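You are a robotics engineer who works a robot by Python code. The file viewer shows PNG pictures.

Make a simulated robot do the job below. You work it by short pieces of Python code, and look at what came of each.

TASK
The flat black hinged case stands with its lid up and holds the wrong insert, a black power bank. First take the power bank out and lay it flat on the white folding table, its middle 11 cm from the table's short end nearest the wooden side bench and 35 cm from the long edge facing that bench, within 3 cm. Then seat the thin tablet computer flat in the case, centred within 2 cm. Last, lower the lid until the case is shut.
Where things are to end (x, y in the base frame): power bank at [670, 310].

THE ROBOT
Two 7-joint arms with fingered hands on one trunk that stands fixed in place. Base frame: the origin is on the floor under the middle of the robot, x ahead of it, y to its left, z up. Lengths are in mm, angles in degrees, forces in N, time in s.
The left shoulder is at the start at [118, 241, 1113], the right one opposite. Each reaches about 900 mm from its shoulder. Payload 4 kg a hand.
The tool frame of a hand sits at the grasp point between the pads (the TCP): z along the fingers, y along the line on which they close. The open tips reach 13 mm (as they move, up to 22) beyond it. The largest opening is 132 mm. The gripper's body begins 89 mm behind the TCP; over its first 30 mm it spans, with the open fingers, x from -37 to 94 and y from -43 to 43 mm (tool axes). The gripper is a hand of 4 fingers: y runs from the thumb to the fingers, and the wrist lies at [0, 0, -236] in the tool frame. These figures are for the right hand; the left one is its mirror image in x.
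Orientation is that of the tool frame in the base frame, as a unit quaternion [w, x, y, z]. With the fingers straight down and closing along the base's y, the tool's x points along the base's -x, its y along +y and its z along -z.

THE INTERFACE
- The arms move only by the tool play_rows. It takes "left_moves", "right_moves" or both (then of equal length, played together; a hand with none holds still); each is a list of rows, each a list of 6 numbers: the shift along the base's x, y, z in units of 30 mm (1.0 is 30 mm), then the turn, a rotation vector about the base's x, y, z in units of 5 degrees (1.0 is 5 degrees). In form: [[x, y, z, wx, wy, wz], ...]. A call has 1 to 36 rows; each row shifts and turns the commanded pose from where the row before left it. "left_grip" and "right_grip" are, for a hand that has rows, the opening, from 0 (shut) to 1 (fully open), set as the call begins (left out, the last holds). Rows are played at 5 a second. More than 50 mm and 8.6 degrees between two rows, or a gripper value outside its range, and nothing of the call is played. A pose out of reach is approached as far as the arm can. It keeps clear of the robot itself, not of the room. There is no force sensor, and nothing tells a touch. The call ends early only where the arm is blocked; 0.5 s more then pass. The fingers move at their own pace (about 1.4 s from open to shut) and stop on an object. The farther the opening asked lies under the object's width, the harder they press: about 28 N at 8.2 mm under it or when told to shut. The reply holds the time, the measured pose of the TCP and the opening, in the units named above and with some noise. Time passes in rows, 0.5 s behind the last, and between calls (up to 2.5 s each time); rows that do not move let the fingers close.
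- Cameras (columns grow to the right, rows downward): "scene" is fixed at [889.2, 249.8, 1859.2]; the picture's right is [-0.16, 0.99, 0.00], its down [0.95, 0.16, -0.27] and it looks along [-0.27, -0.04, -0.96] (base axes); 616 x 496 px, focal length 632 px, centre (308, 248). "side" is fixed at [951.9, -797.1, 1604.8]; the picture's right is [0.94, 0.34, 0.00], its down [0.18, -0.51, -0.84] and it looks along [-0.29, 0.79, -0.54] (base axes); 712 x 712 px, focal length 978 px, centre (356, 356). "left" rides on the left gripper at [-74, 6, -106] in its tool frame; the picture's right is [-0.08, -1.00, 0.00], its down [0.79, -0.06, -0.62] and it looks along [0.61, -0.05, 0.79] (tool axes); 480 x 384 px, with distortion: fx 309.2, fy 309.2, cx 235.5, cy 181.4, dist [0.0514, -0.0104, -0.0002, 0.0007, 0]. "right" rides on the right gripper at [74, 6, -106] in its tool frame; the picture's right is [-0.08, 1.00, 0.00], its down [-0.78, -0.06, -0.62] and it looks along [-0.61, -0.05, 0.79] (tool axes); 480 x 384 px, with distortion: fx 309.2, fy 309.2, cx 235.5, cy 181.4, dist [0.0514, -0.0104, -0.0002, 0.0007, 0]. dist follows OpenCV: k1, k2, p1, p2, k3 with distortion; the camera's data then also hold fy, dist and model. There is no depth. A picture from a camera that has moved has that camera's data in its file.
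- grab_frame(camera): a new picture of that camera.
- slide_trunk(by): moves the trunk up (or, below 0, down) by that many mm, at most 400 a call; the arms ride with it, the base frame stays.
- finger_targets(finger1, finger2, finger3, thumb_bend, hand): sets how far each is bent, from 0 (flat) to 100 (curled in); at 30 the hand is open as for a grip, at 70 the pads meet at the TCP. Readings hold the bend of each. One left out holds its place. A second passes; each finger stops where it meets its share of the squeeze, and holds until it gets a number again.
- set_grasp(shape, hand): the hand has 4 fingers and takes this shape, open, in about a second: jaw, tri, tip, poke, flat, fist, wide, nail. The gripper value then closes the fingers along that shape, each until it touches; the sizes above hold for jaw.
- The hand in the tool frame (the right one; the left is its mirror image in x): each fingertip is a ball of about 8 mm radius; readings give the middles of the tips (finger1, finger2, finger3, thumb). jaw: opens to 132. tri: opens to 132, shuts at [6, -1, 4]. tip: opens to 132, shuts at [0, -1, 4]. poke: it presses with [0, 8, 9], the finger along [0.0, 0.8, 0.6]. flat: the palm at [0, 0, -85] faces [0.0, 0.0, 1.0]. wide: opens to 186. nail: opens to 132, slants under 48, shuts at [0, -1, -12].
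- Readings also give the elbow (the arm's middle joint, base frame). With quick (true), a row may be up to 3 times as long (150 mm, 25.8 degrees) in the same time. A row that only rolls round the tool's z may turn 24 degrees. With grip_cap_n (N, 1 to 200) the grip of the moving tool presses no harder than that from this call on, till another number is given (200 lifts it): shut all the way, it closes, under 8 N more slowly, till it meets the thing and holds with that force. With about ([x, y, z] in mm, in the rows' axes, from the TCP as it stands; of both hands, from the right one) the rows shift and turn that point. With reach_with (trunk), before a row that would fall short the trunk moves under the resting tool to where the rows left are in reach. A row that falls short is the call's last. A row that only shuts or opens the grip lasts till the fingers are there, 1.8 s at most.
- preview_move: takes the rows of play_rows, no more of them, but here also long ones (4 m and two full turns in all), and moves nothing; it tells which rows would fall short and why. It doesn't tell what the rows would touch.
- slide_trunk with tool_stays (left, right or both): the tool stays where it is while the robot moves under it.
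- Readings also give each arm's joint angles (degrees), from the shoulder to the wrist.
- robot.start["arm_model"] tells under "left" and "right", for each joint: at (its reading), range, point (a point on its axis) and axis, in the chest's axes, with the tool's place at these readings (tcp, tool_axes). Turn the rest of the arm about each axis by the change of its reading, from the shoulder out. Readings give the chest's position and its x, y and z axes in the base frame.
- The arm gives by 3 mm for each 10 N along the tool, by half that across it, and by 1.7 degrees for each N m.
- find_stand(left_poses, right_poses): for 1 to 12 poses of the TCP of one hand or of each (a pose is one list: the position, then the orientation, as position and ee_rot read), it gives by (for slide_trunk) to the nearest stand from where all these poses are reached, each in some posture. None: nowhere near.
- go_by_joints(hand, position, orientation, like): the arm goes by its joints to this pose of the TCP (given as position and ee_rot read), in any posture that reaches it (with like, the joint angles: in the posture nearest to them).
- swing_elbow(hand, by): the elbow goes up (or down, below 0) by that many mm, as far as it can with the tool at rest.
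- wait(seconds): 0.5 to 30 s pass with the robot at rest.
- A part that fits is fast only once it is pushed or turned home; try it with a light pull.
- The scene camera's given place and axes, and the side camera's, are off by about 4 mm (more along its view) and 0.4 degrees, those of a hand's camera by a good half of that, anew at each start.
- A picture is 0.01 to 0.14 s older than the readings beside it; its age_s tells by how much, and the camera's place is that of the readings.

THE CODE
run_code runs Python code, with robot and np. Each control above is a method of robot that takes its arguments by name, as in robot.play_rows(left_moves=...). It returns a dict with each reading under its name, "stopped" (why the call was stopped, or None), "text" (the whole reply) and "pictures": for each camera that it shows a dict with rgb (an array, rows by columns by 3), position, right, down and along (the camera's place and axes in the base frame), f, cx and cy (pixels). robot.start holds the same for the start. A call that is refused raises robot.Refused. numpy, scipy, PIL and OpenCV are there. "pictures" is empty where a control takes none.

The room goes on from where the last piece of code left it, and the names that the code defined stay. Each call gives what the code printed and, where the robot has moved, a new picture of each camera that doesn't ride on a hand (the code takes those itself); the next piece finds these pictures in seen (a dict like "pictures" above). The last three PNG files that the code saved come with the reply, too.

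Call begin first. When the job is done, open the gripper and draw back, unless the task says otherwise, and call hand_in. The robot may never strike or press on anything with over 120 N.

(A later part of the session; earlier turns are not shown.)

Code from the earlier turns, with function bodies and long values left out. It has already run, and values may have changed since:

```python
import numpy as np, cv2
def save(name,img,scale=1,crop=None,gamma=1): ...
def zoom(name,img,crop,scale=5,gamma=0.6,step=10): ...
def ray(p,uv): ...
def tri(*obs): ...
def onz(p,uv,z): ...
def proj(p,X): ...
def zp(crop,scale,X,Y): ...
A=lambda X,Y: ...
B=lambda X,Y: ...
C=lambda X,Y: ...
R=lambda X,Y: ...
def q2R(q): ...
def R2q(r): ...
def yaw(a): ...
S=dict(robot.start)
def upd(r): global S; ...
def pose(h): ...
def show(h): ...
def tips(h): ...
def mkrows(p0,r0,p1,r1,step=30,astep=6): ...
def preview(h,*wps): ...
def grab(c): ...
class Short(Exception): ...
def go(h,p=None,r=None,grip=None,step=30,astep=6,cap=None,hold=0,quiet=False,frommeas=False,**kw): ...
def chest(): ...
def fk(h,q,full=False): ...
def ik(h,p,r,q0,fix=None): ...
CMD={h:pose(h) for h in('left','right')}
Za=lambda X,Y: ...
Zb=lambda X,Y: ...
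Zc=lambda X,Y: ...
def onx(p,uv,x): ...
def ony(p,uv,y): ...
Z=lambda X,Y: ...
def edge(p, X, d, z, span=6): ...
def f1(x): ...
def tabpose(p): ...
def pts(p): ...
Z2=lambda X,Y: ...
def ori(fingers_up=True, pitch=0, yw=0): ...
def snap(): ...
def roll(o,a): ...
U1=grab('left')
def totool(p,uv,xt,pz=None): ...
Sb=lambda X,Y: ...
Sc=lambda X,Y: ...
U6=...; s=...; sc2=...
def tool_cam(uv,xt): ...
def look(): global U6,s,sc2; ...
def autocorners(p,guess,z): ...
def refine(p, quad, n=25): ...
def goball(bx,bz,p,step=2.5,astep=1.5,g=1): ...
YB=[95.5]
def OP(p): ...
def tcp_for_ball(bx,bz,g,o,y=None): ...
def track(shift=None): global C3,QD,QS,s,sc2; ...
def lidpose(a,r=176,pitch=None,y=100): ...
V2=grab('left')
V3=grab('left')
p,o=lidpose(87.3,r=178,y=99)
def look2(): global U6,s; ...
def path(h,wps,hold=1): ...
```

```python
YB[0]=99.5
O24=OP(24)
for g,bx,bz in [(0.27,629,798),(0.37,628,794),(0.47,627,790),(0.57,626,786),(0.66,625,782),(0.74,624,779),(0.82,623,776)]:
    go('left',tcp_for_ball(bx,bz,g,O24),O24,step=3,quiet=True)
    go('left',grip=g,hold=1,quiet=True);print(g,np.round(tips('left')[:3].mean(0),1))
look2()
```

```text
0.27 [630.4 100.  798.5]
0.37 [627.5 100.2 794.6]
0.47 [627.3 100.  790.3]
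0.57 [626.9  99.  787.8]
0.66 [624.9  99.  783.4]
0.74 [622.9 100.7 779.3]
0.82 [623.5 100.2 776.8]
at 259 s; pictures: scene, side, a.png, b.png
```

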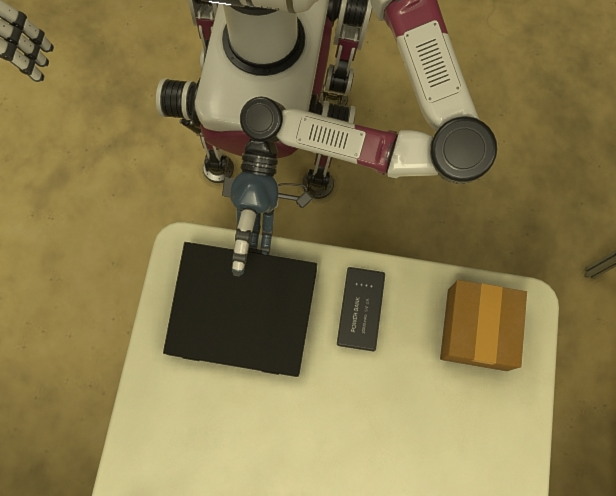

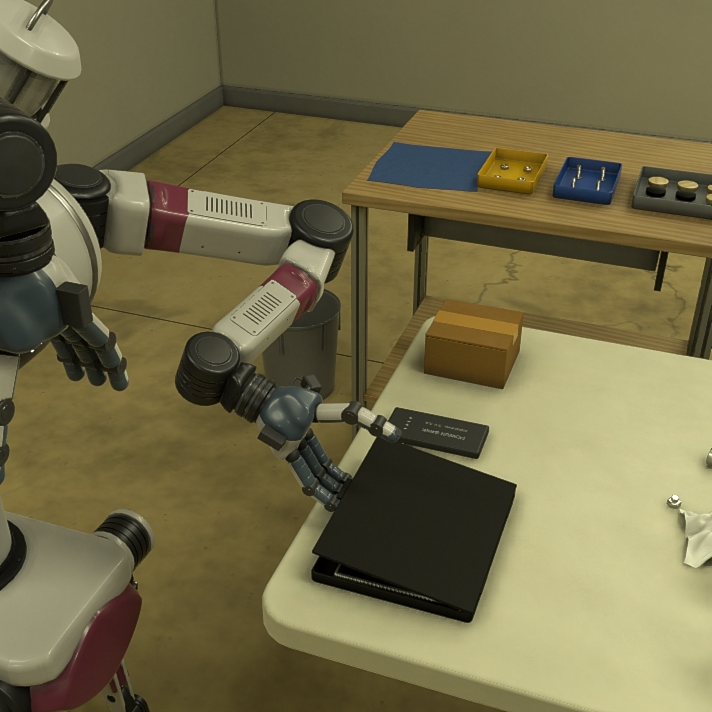

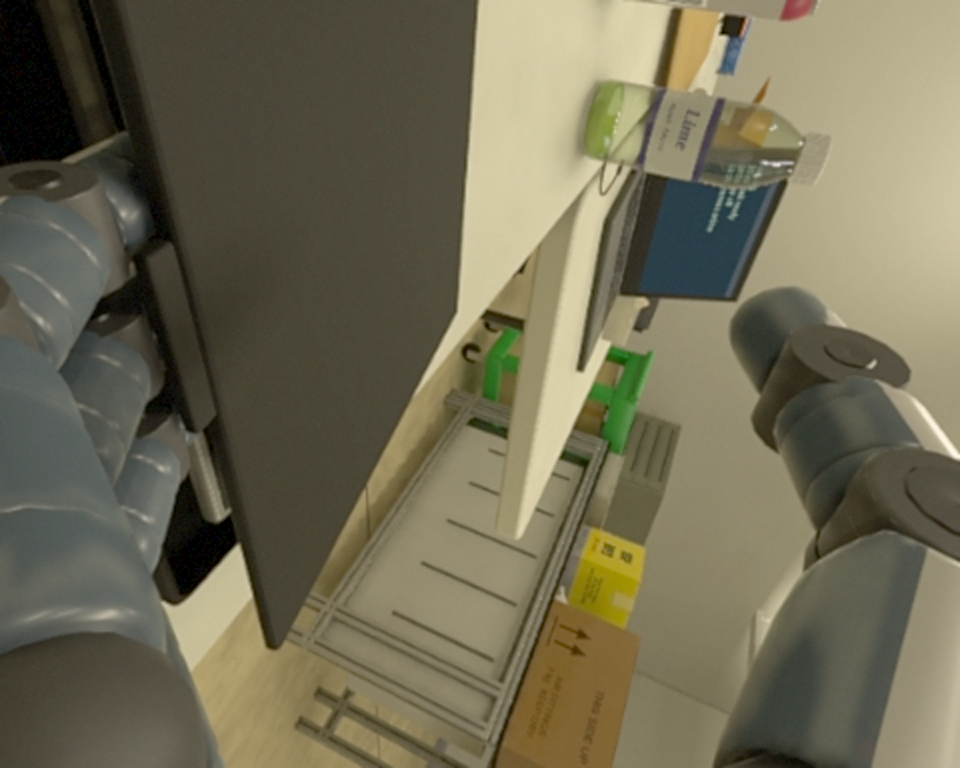

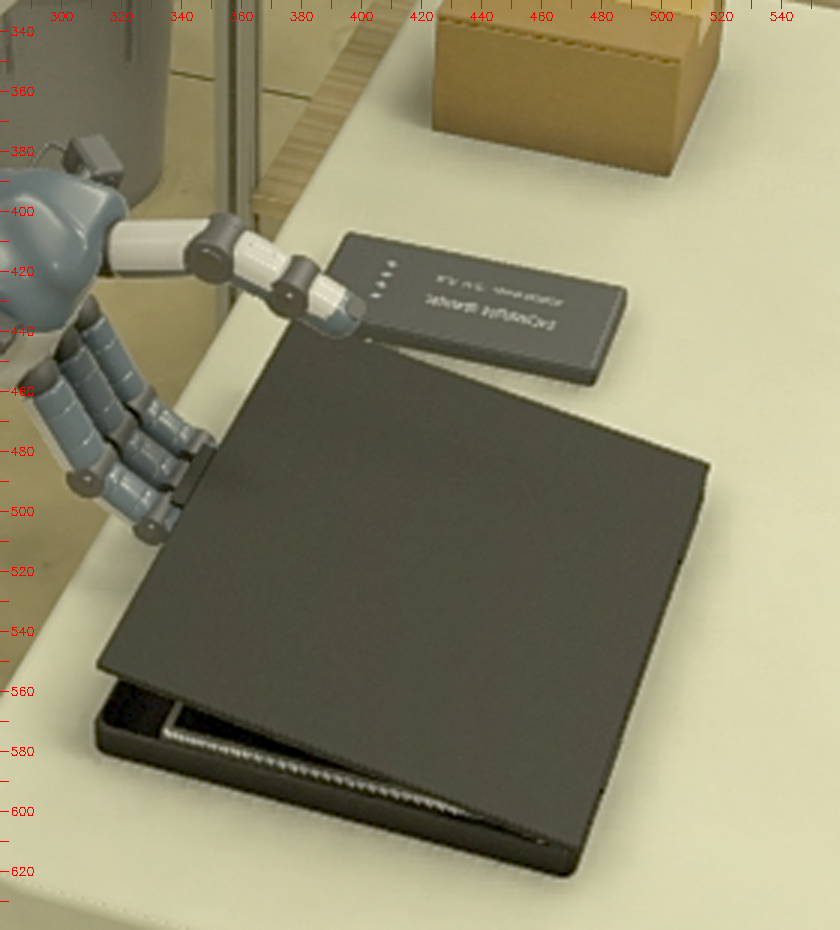

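```python
for bx,bz in [(616,767.5),(606,765)]:
    goball(bx,bz,24,step=1.5,g=0.82);print(np.round(tips('left')[:3],1))
look2()
```

```text
[[614.8 123.6 767.3]
 [616.5 100.3 767.7]
 [615.9  78.2 766.9]]
[[605.9 123.9 764.3]
 [607.6 100.6 764.7]
 [607.   78.5 763.9]]
at 262 s; pictures: scene, side, a.png, b.png
```

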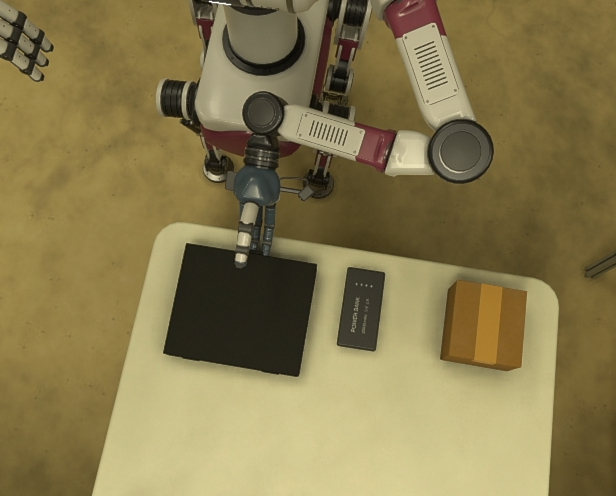

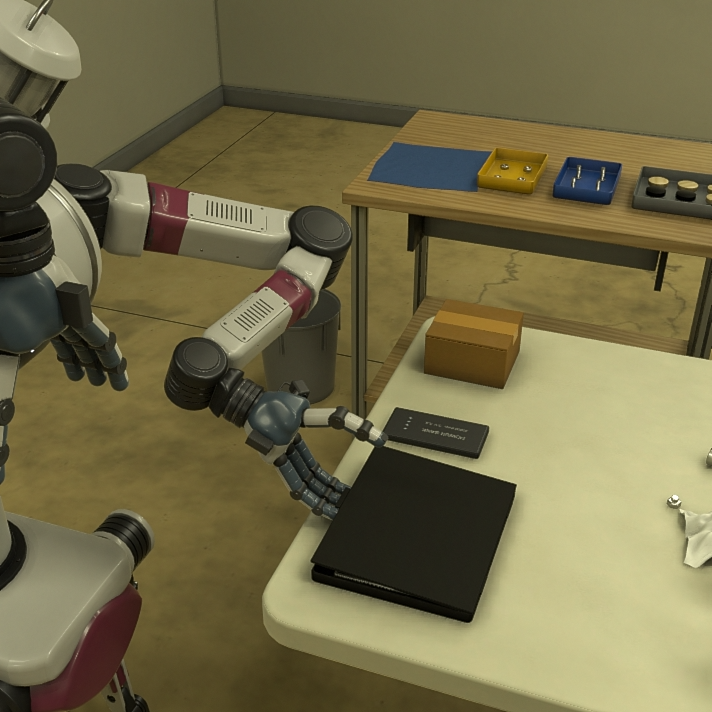

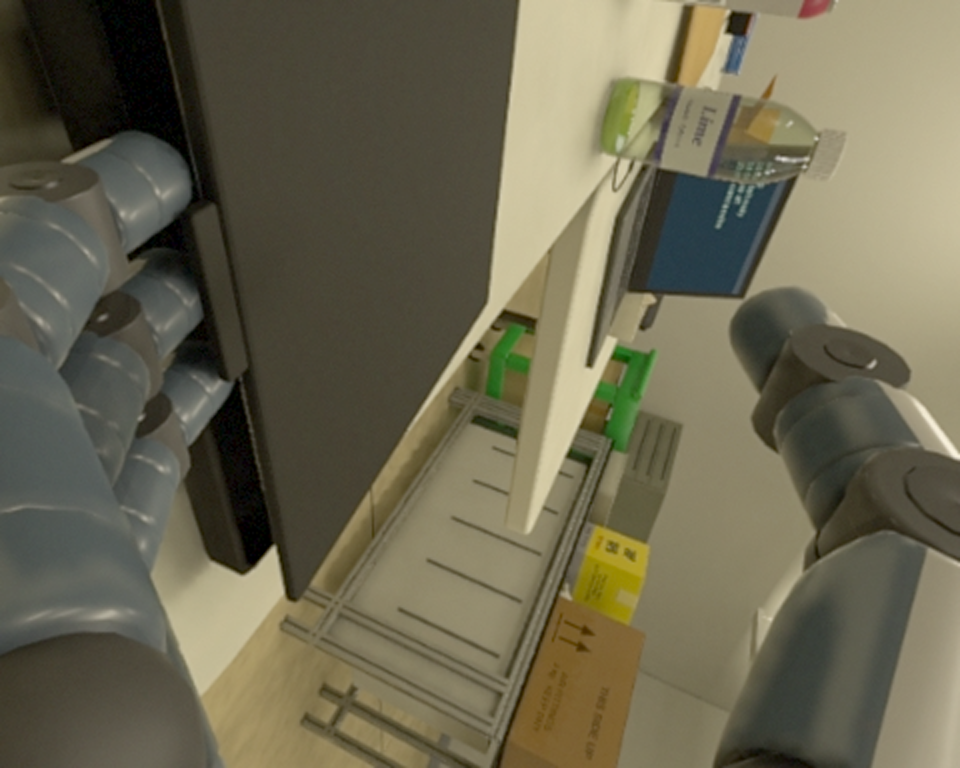

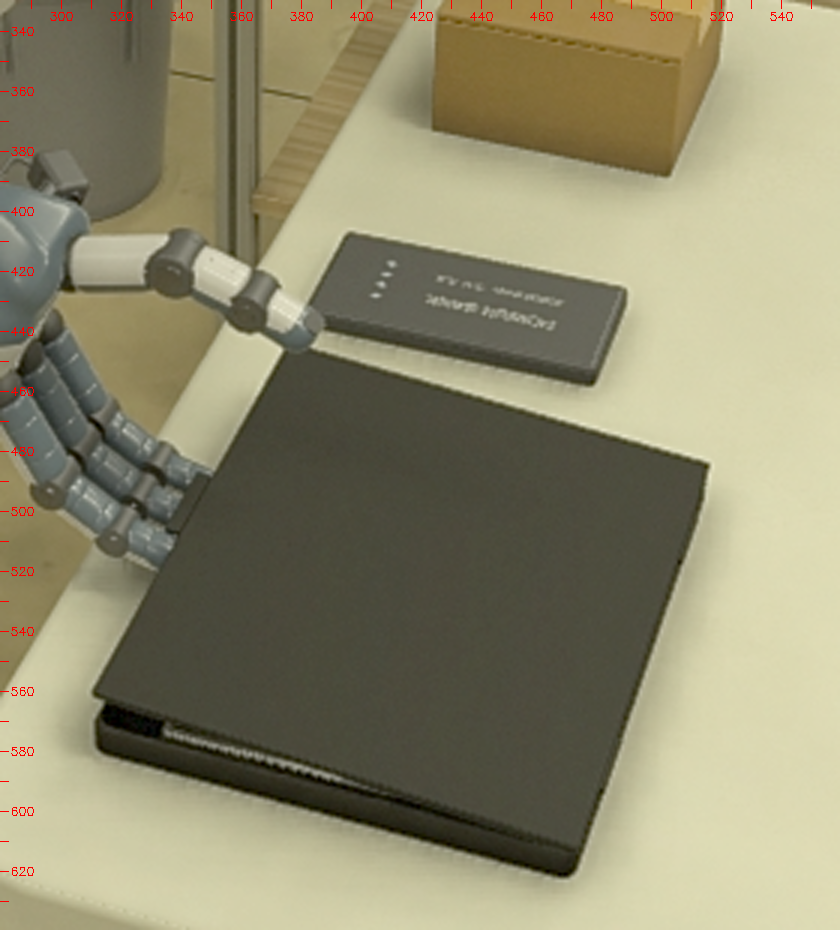

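```python
for bx,bz in [(602,762),(599.5,757.5),(598.5,752)]:
    goball(bx,bz,24,step=1.2,g=0.82);print(np.round(tips('left')[:3].mean(0),1))
X1=grab('left')
goball(588,752,24,step=1,g=0.82);print(np.round(tips('left')[:3].mean(0),1))
goball(575,758,24,step=4,g=0.82)
look2();save('c.png',X1['rgb'],2,gamma=0.6)
```

```text
[601.4 100.7 762.4]
[600.9 100.1 757.2]
[598.1  99.7 751.9]
[588.1  99.8 752.1]
at 270 s; pictures: scene, side, a.png, b.png, c.png
```

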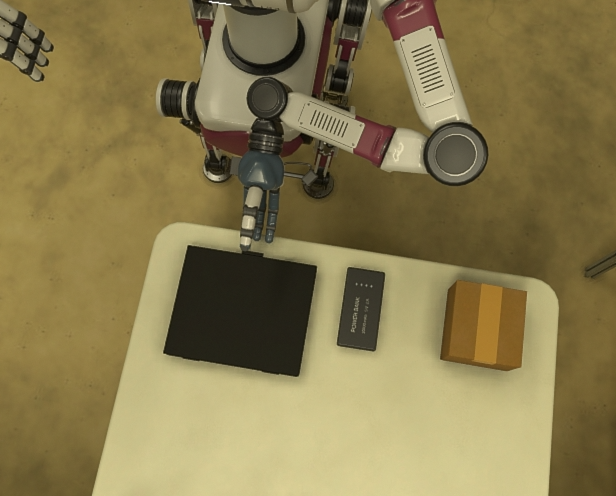

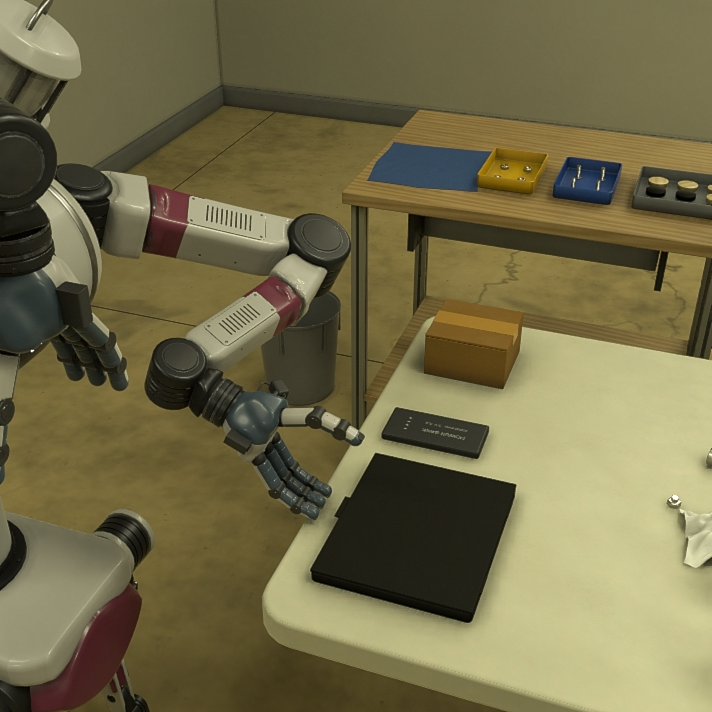

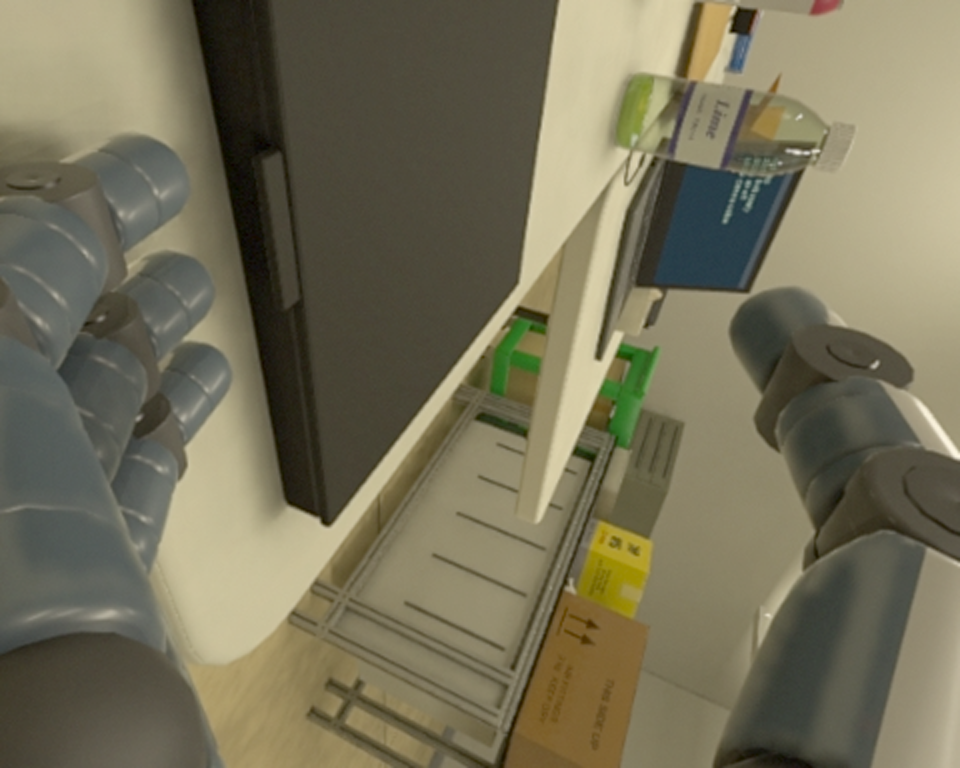

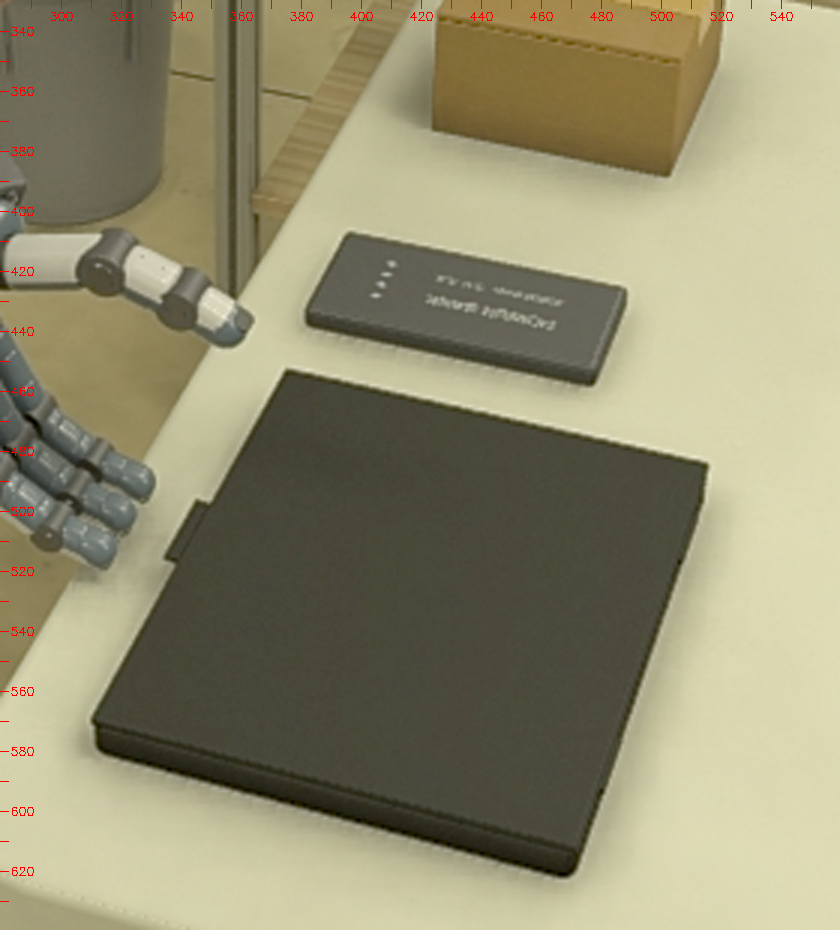

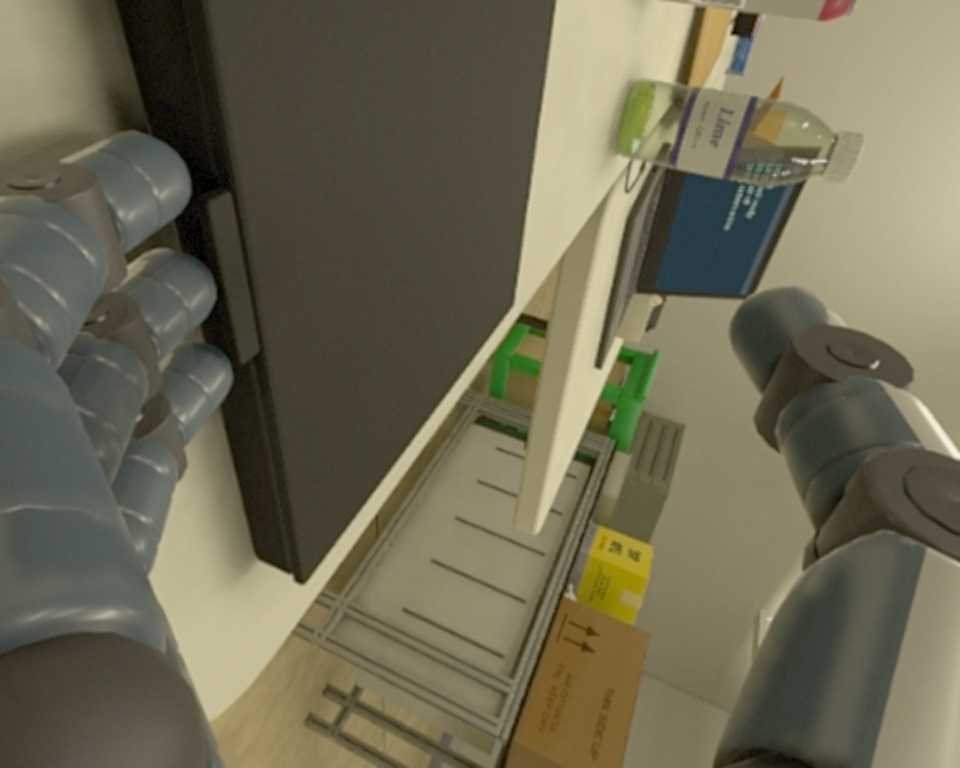

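```python
preview('left',([590,130,900],OP(30)),([560,330,950],OP(35)))
goball(568,790,24,step=6,g=0.82)
go('left',[590,130,900],OP(30),grip=1.0,step=20)
go('left',[560,330,950],OP(35),step=25,hold=2)
upd(robot.wait(seconds=2))
s=grab('side');sc2=grab('scene')
zoom('a.png',sc2['rgb'],(150,230,400,390),4,gamma=0.5)
zoom('b.png',s['rgb'],(300,395,530,630),4,gamma=0.45)
show('left')
```

```text
left hand would fall short: row 1, 2, 3 (row 1: joint 4 at its end (1 is at the shoulder); short by 34.0 mm and 2.0 degrees; the last pose is in reach with the trunk moved by 100.0 mm; with reach_with the robot looks for a place from which the rows are in reach)
left fingertips at the last pose, as now bent (base frame): [[528.0, 352.0, 896.0], [528.0, 329.0, 896.0], [528.0, 306.0, 896.0], [599.0, 329.0, 1000.0]]
t: 272.7
left_position: [587.7, 109.0, 864.5]
left_ee_rot: [0.377, -0.598, 0.6, -0.374]
left_finger_gap: 131.8
left_shape: jaw
left_bend: [30.0, 30.0, 29.0, 30.0]
left_fingertips: [[-22.1, 74.2, 5.1], [-0.1, 73.9, 4.9], [22.4, 74.7, 5.6], [-0.2, -75.6, 3.5]]
left_joint angles: [101.0, 35.9, 84.4, 143.8, 7.7, 107.2, 96.6]
left_elbow: [445.9, 418.3, 967.2]
left hand out of reach, approached as far as the arm can: row 2 (row 2: joint 4 at its end (1 is at the shoulder); short by 13.0 mm and 1.0 degrees)
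right_position: [480.7, -260.3, 1117.5]
right_ee_rot: [-0.002, 0.0, 1.0, 0.0]
right_finger_gap: 132.1
right_shape: jaw
right_bend: [30.0, 30.0, 30.0, 30.0]
right_fingertips: [[22.9, 74.2, 5.1], [0.5, 73.9, 5.1], [-23.3, 74.1, 4.7], [-0.9, -74.4, 4.1]]
right_joint angles: [169.9, 52.5, 77.0, 107.1, -49.5, -109.1, -32.2]
right_elbow: [307.1, -495.5, 1234.2]
left joints allow a turn about the tool's z of: [240.0, -150.0]
trunk travel left (down, up): [-70.0, 281.0]
chest position: [145.0, -0.5, 1057.6]
chest axes: [[0.8977, 0.0001, -0.4407], [0.0, 1.0, 0.0002], [0.4407, -0.0001, 0.8977]]
Traceback (most recent call last):
  File "code64", line 4, in <module>
    go('left',[590,130,900],OP(30),grip=1.0,step=20)
    ~~^^^^^^^^^^^^^^^^^^^^^^^^^^^^^^^^^^^^^^^^^^^^^^
  File "code8", line 15, in go
    print(res['text']);CMD[h]=pose(h);raise Short()
                                      ^^^^^^^^^^^^^
Short
at 273 s; pictures: scene, side
```

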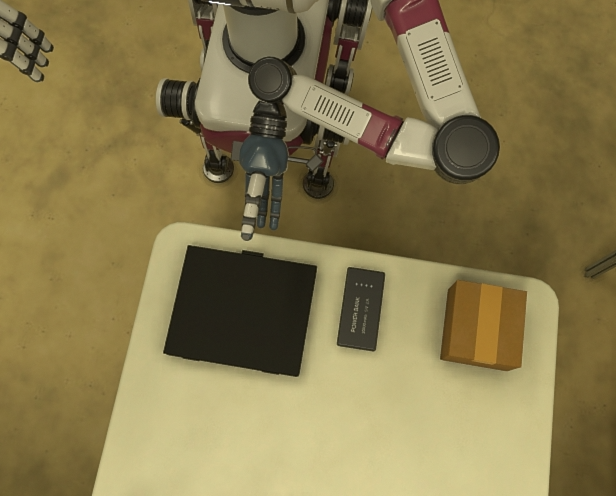

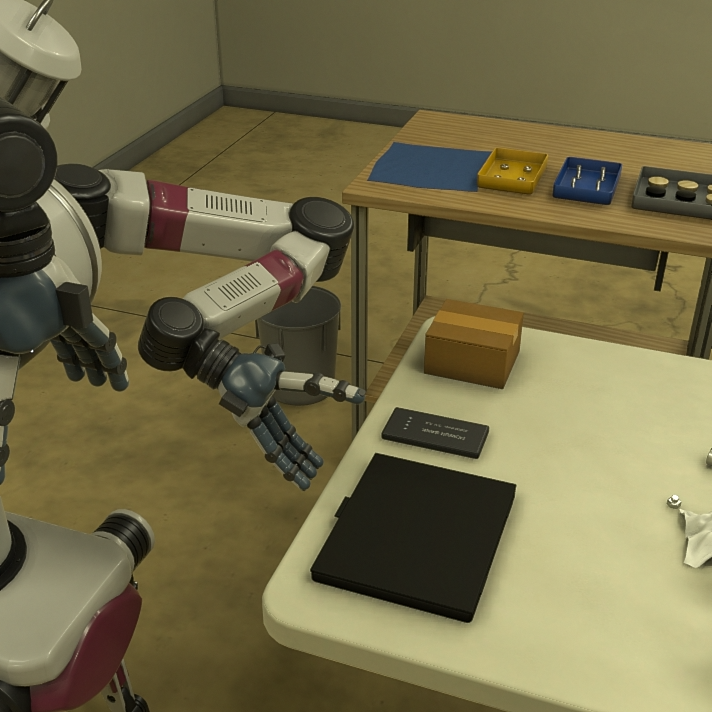

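```python
wp=[([640,130,920],OP(45)),([640,250,1020],OP(60))]
r=preview('left',*wp)
if 'every row is in reach' in r['text']:
    for p,o in wp: go('left',p,o,step=20)
upd(robot.wait(seconds=2))
s=grab('side');sc2=grab('scene')
zoom('a.png',sc2['rgb'],(150,230,400,390),4,gamma=0.5)
zoom('b.png',s['rgb'],(300,395,530,630),4,gamma=0.45)
show('left')
```

```text
every row is in reach
left fingertips at the last pose, as now bent (base frame): [[579.0, 273.0, 978.0], [579.0, 250.0, 978.0], [578.0, 227.0, 978.0], [708.0, 250.0, 1054.0]]
left t 273.8 at [640.8 129.7 920.2] err [ 0.8 -0.3  0.2] rot err [-0.2  0.3 -0.1] gap 131.8
left t 275.9 at [ 641.6  249.2 1018.8] err [ 1.6 -0.8 -1.2] rot err [ 0.  -0.4 -0.2] gap 131.8
left t 277.9 pos [ 641.3  249.1 1018.9] q [0.183, -0.681, 0.686, -0.183] gap 131.8 bend [30.0, 30.0, 29.0, 29.0] 
  tips [[-22.1, 74.2, 5.1], [-0.1, 73.9, 4.9], [23.2, 73.9, 5.4], [-0.2, -75.6, 3.5]] 
  j [121.7, 53.6, 115.1, 116.3, 79.5, 100.5, 58.3] elbow [385.5, 500.3, 1085.9] chest [144.7, -0.3, 1057.9]
at 278 s; pictures: scene, side, a.png, b.png
```

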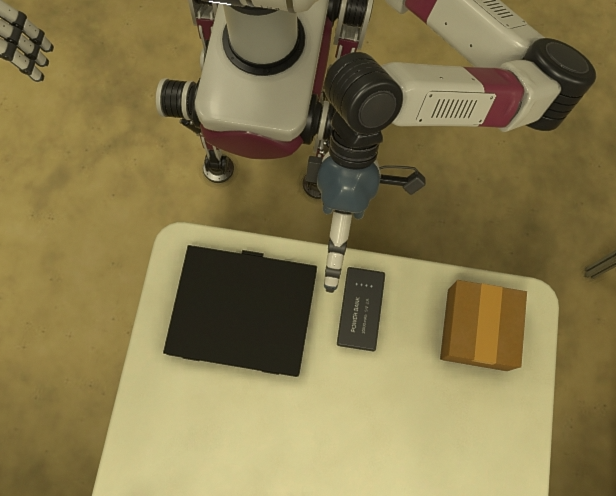

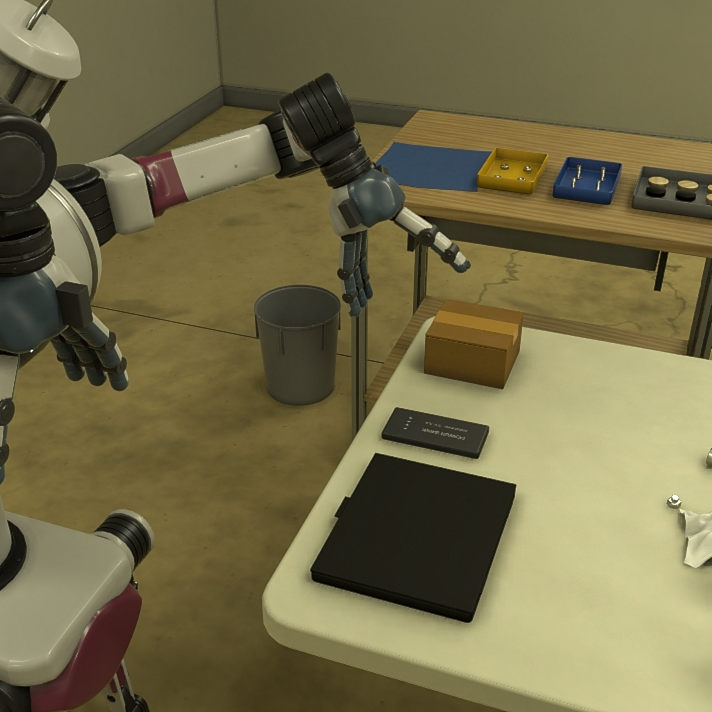

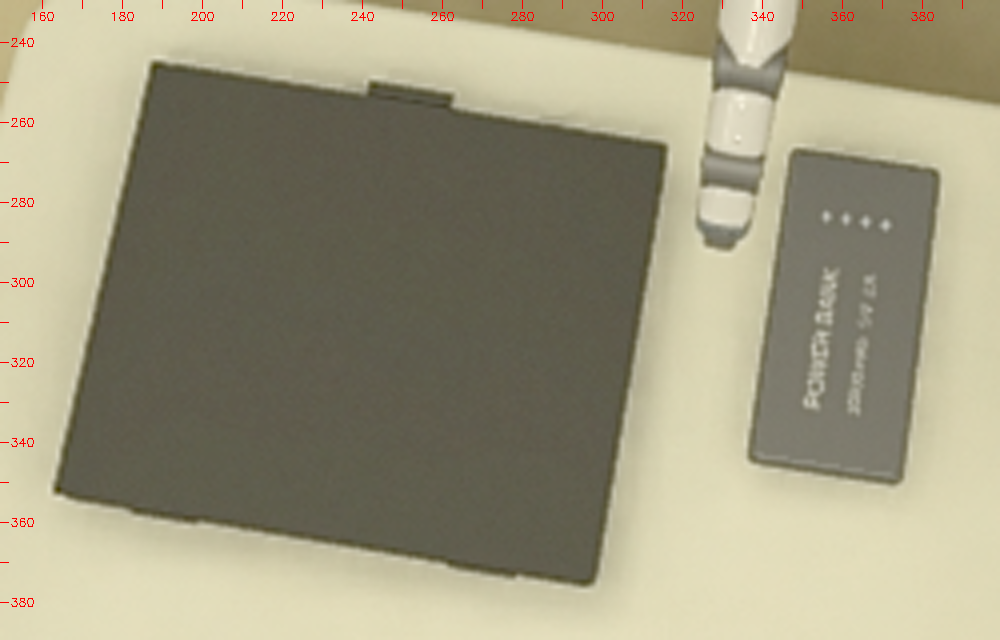

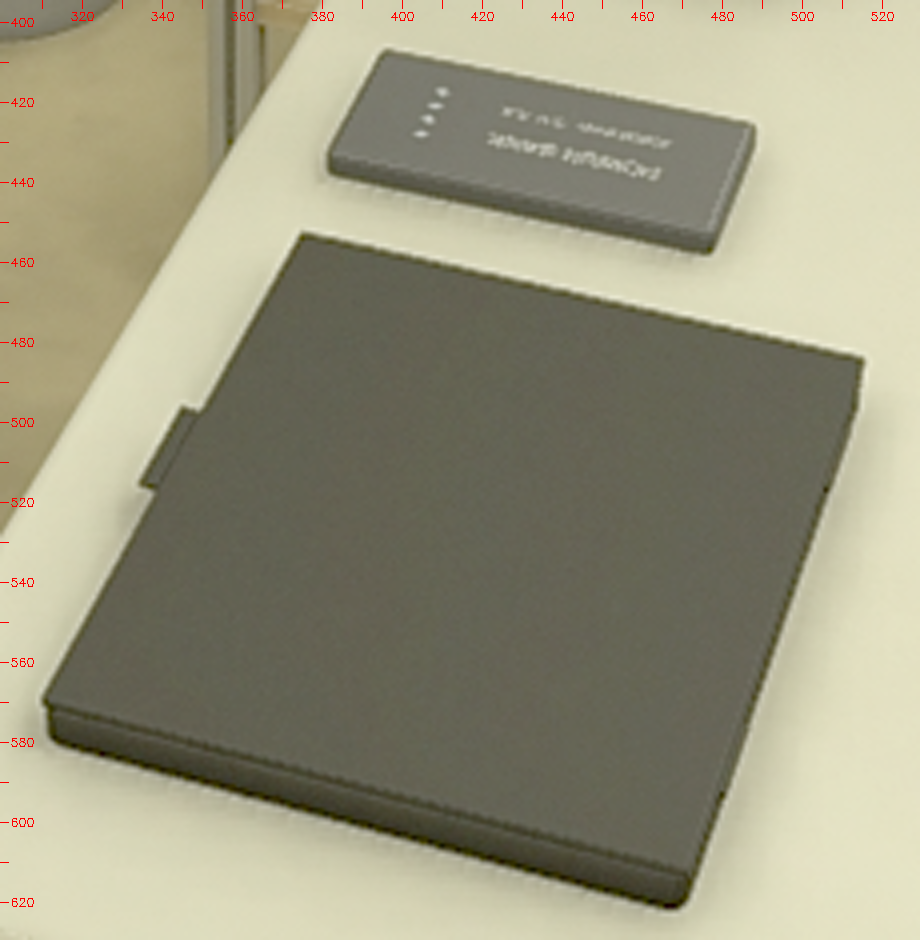

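```python
Fa=lambda X,Y: zp((150,230),4,X,Y);Fb=lambda X,Y: zp((300,395),4,X,Y)
for n,a,b in [('lid near right',(152,61),(43,698)),('lid near left',(668,145),(302,232)),('lid far left',(595,584),(865,358)),('lid far right',(54,491),(691,864))]:
    print(n,tri((sc2,Fa(*a)),(s,Fb(*b))))
c=[onz(sc2,Fa(*u),756) for u in [(791,148),(941,171),(902,485),(748,461)]]
print('bank',np.mean(c,0))
```

```text
lid near right (array([611.6, -16.9, 761. ]), array([1.2, 1.2]))
lid near left (array([612.7, 219.5, 762.7]), array([1.2, 1.2]))
lid far left (array([809.3, 219.6, 762.2]), array([2.2, 2.2]))
lid far right (array([808.9, -16.8, 762.6]), array([2.5, 2.5]))
bank [672.775 308.875 756.   ]
at 278 s; pictures: none, as the robot has not moved
```

Request:
hand_in()

```text
Handed in.
```

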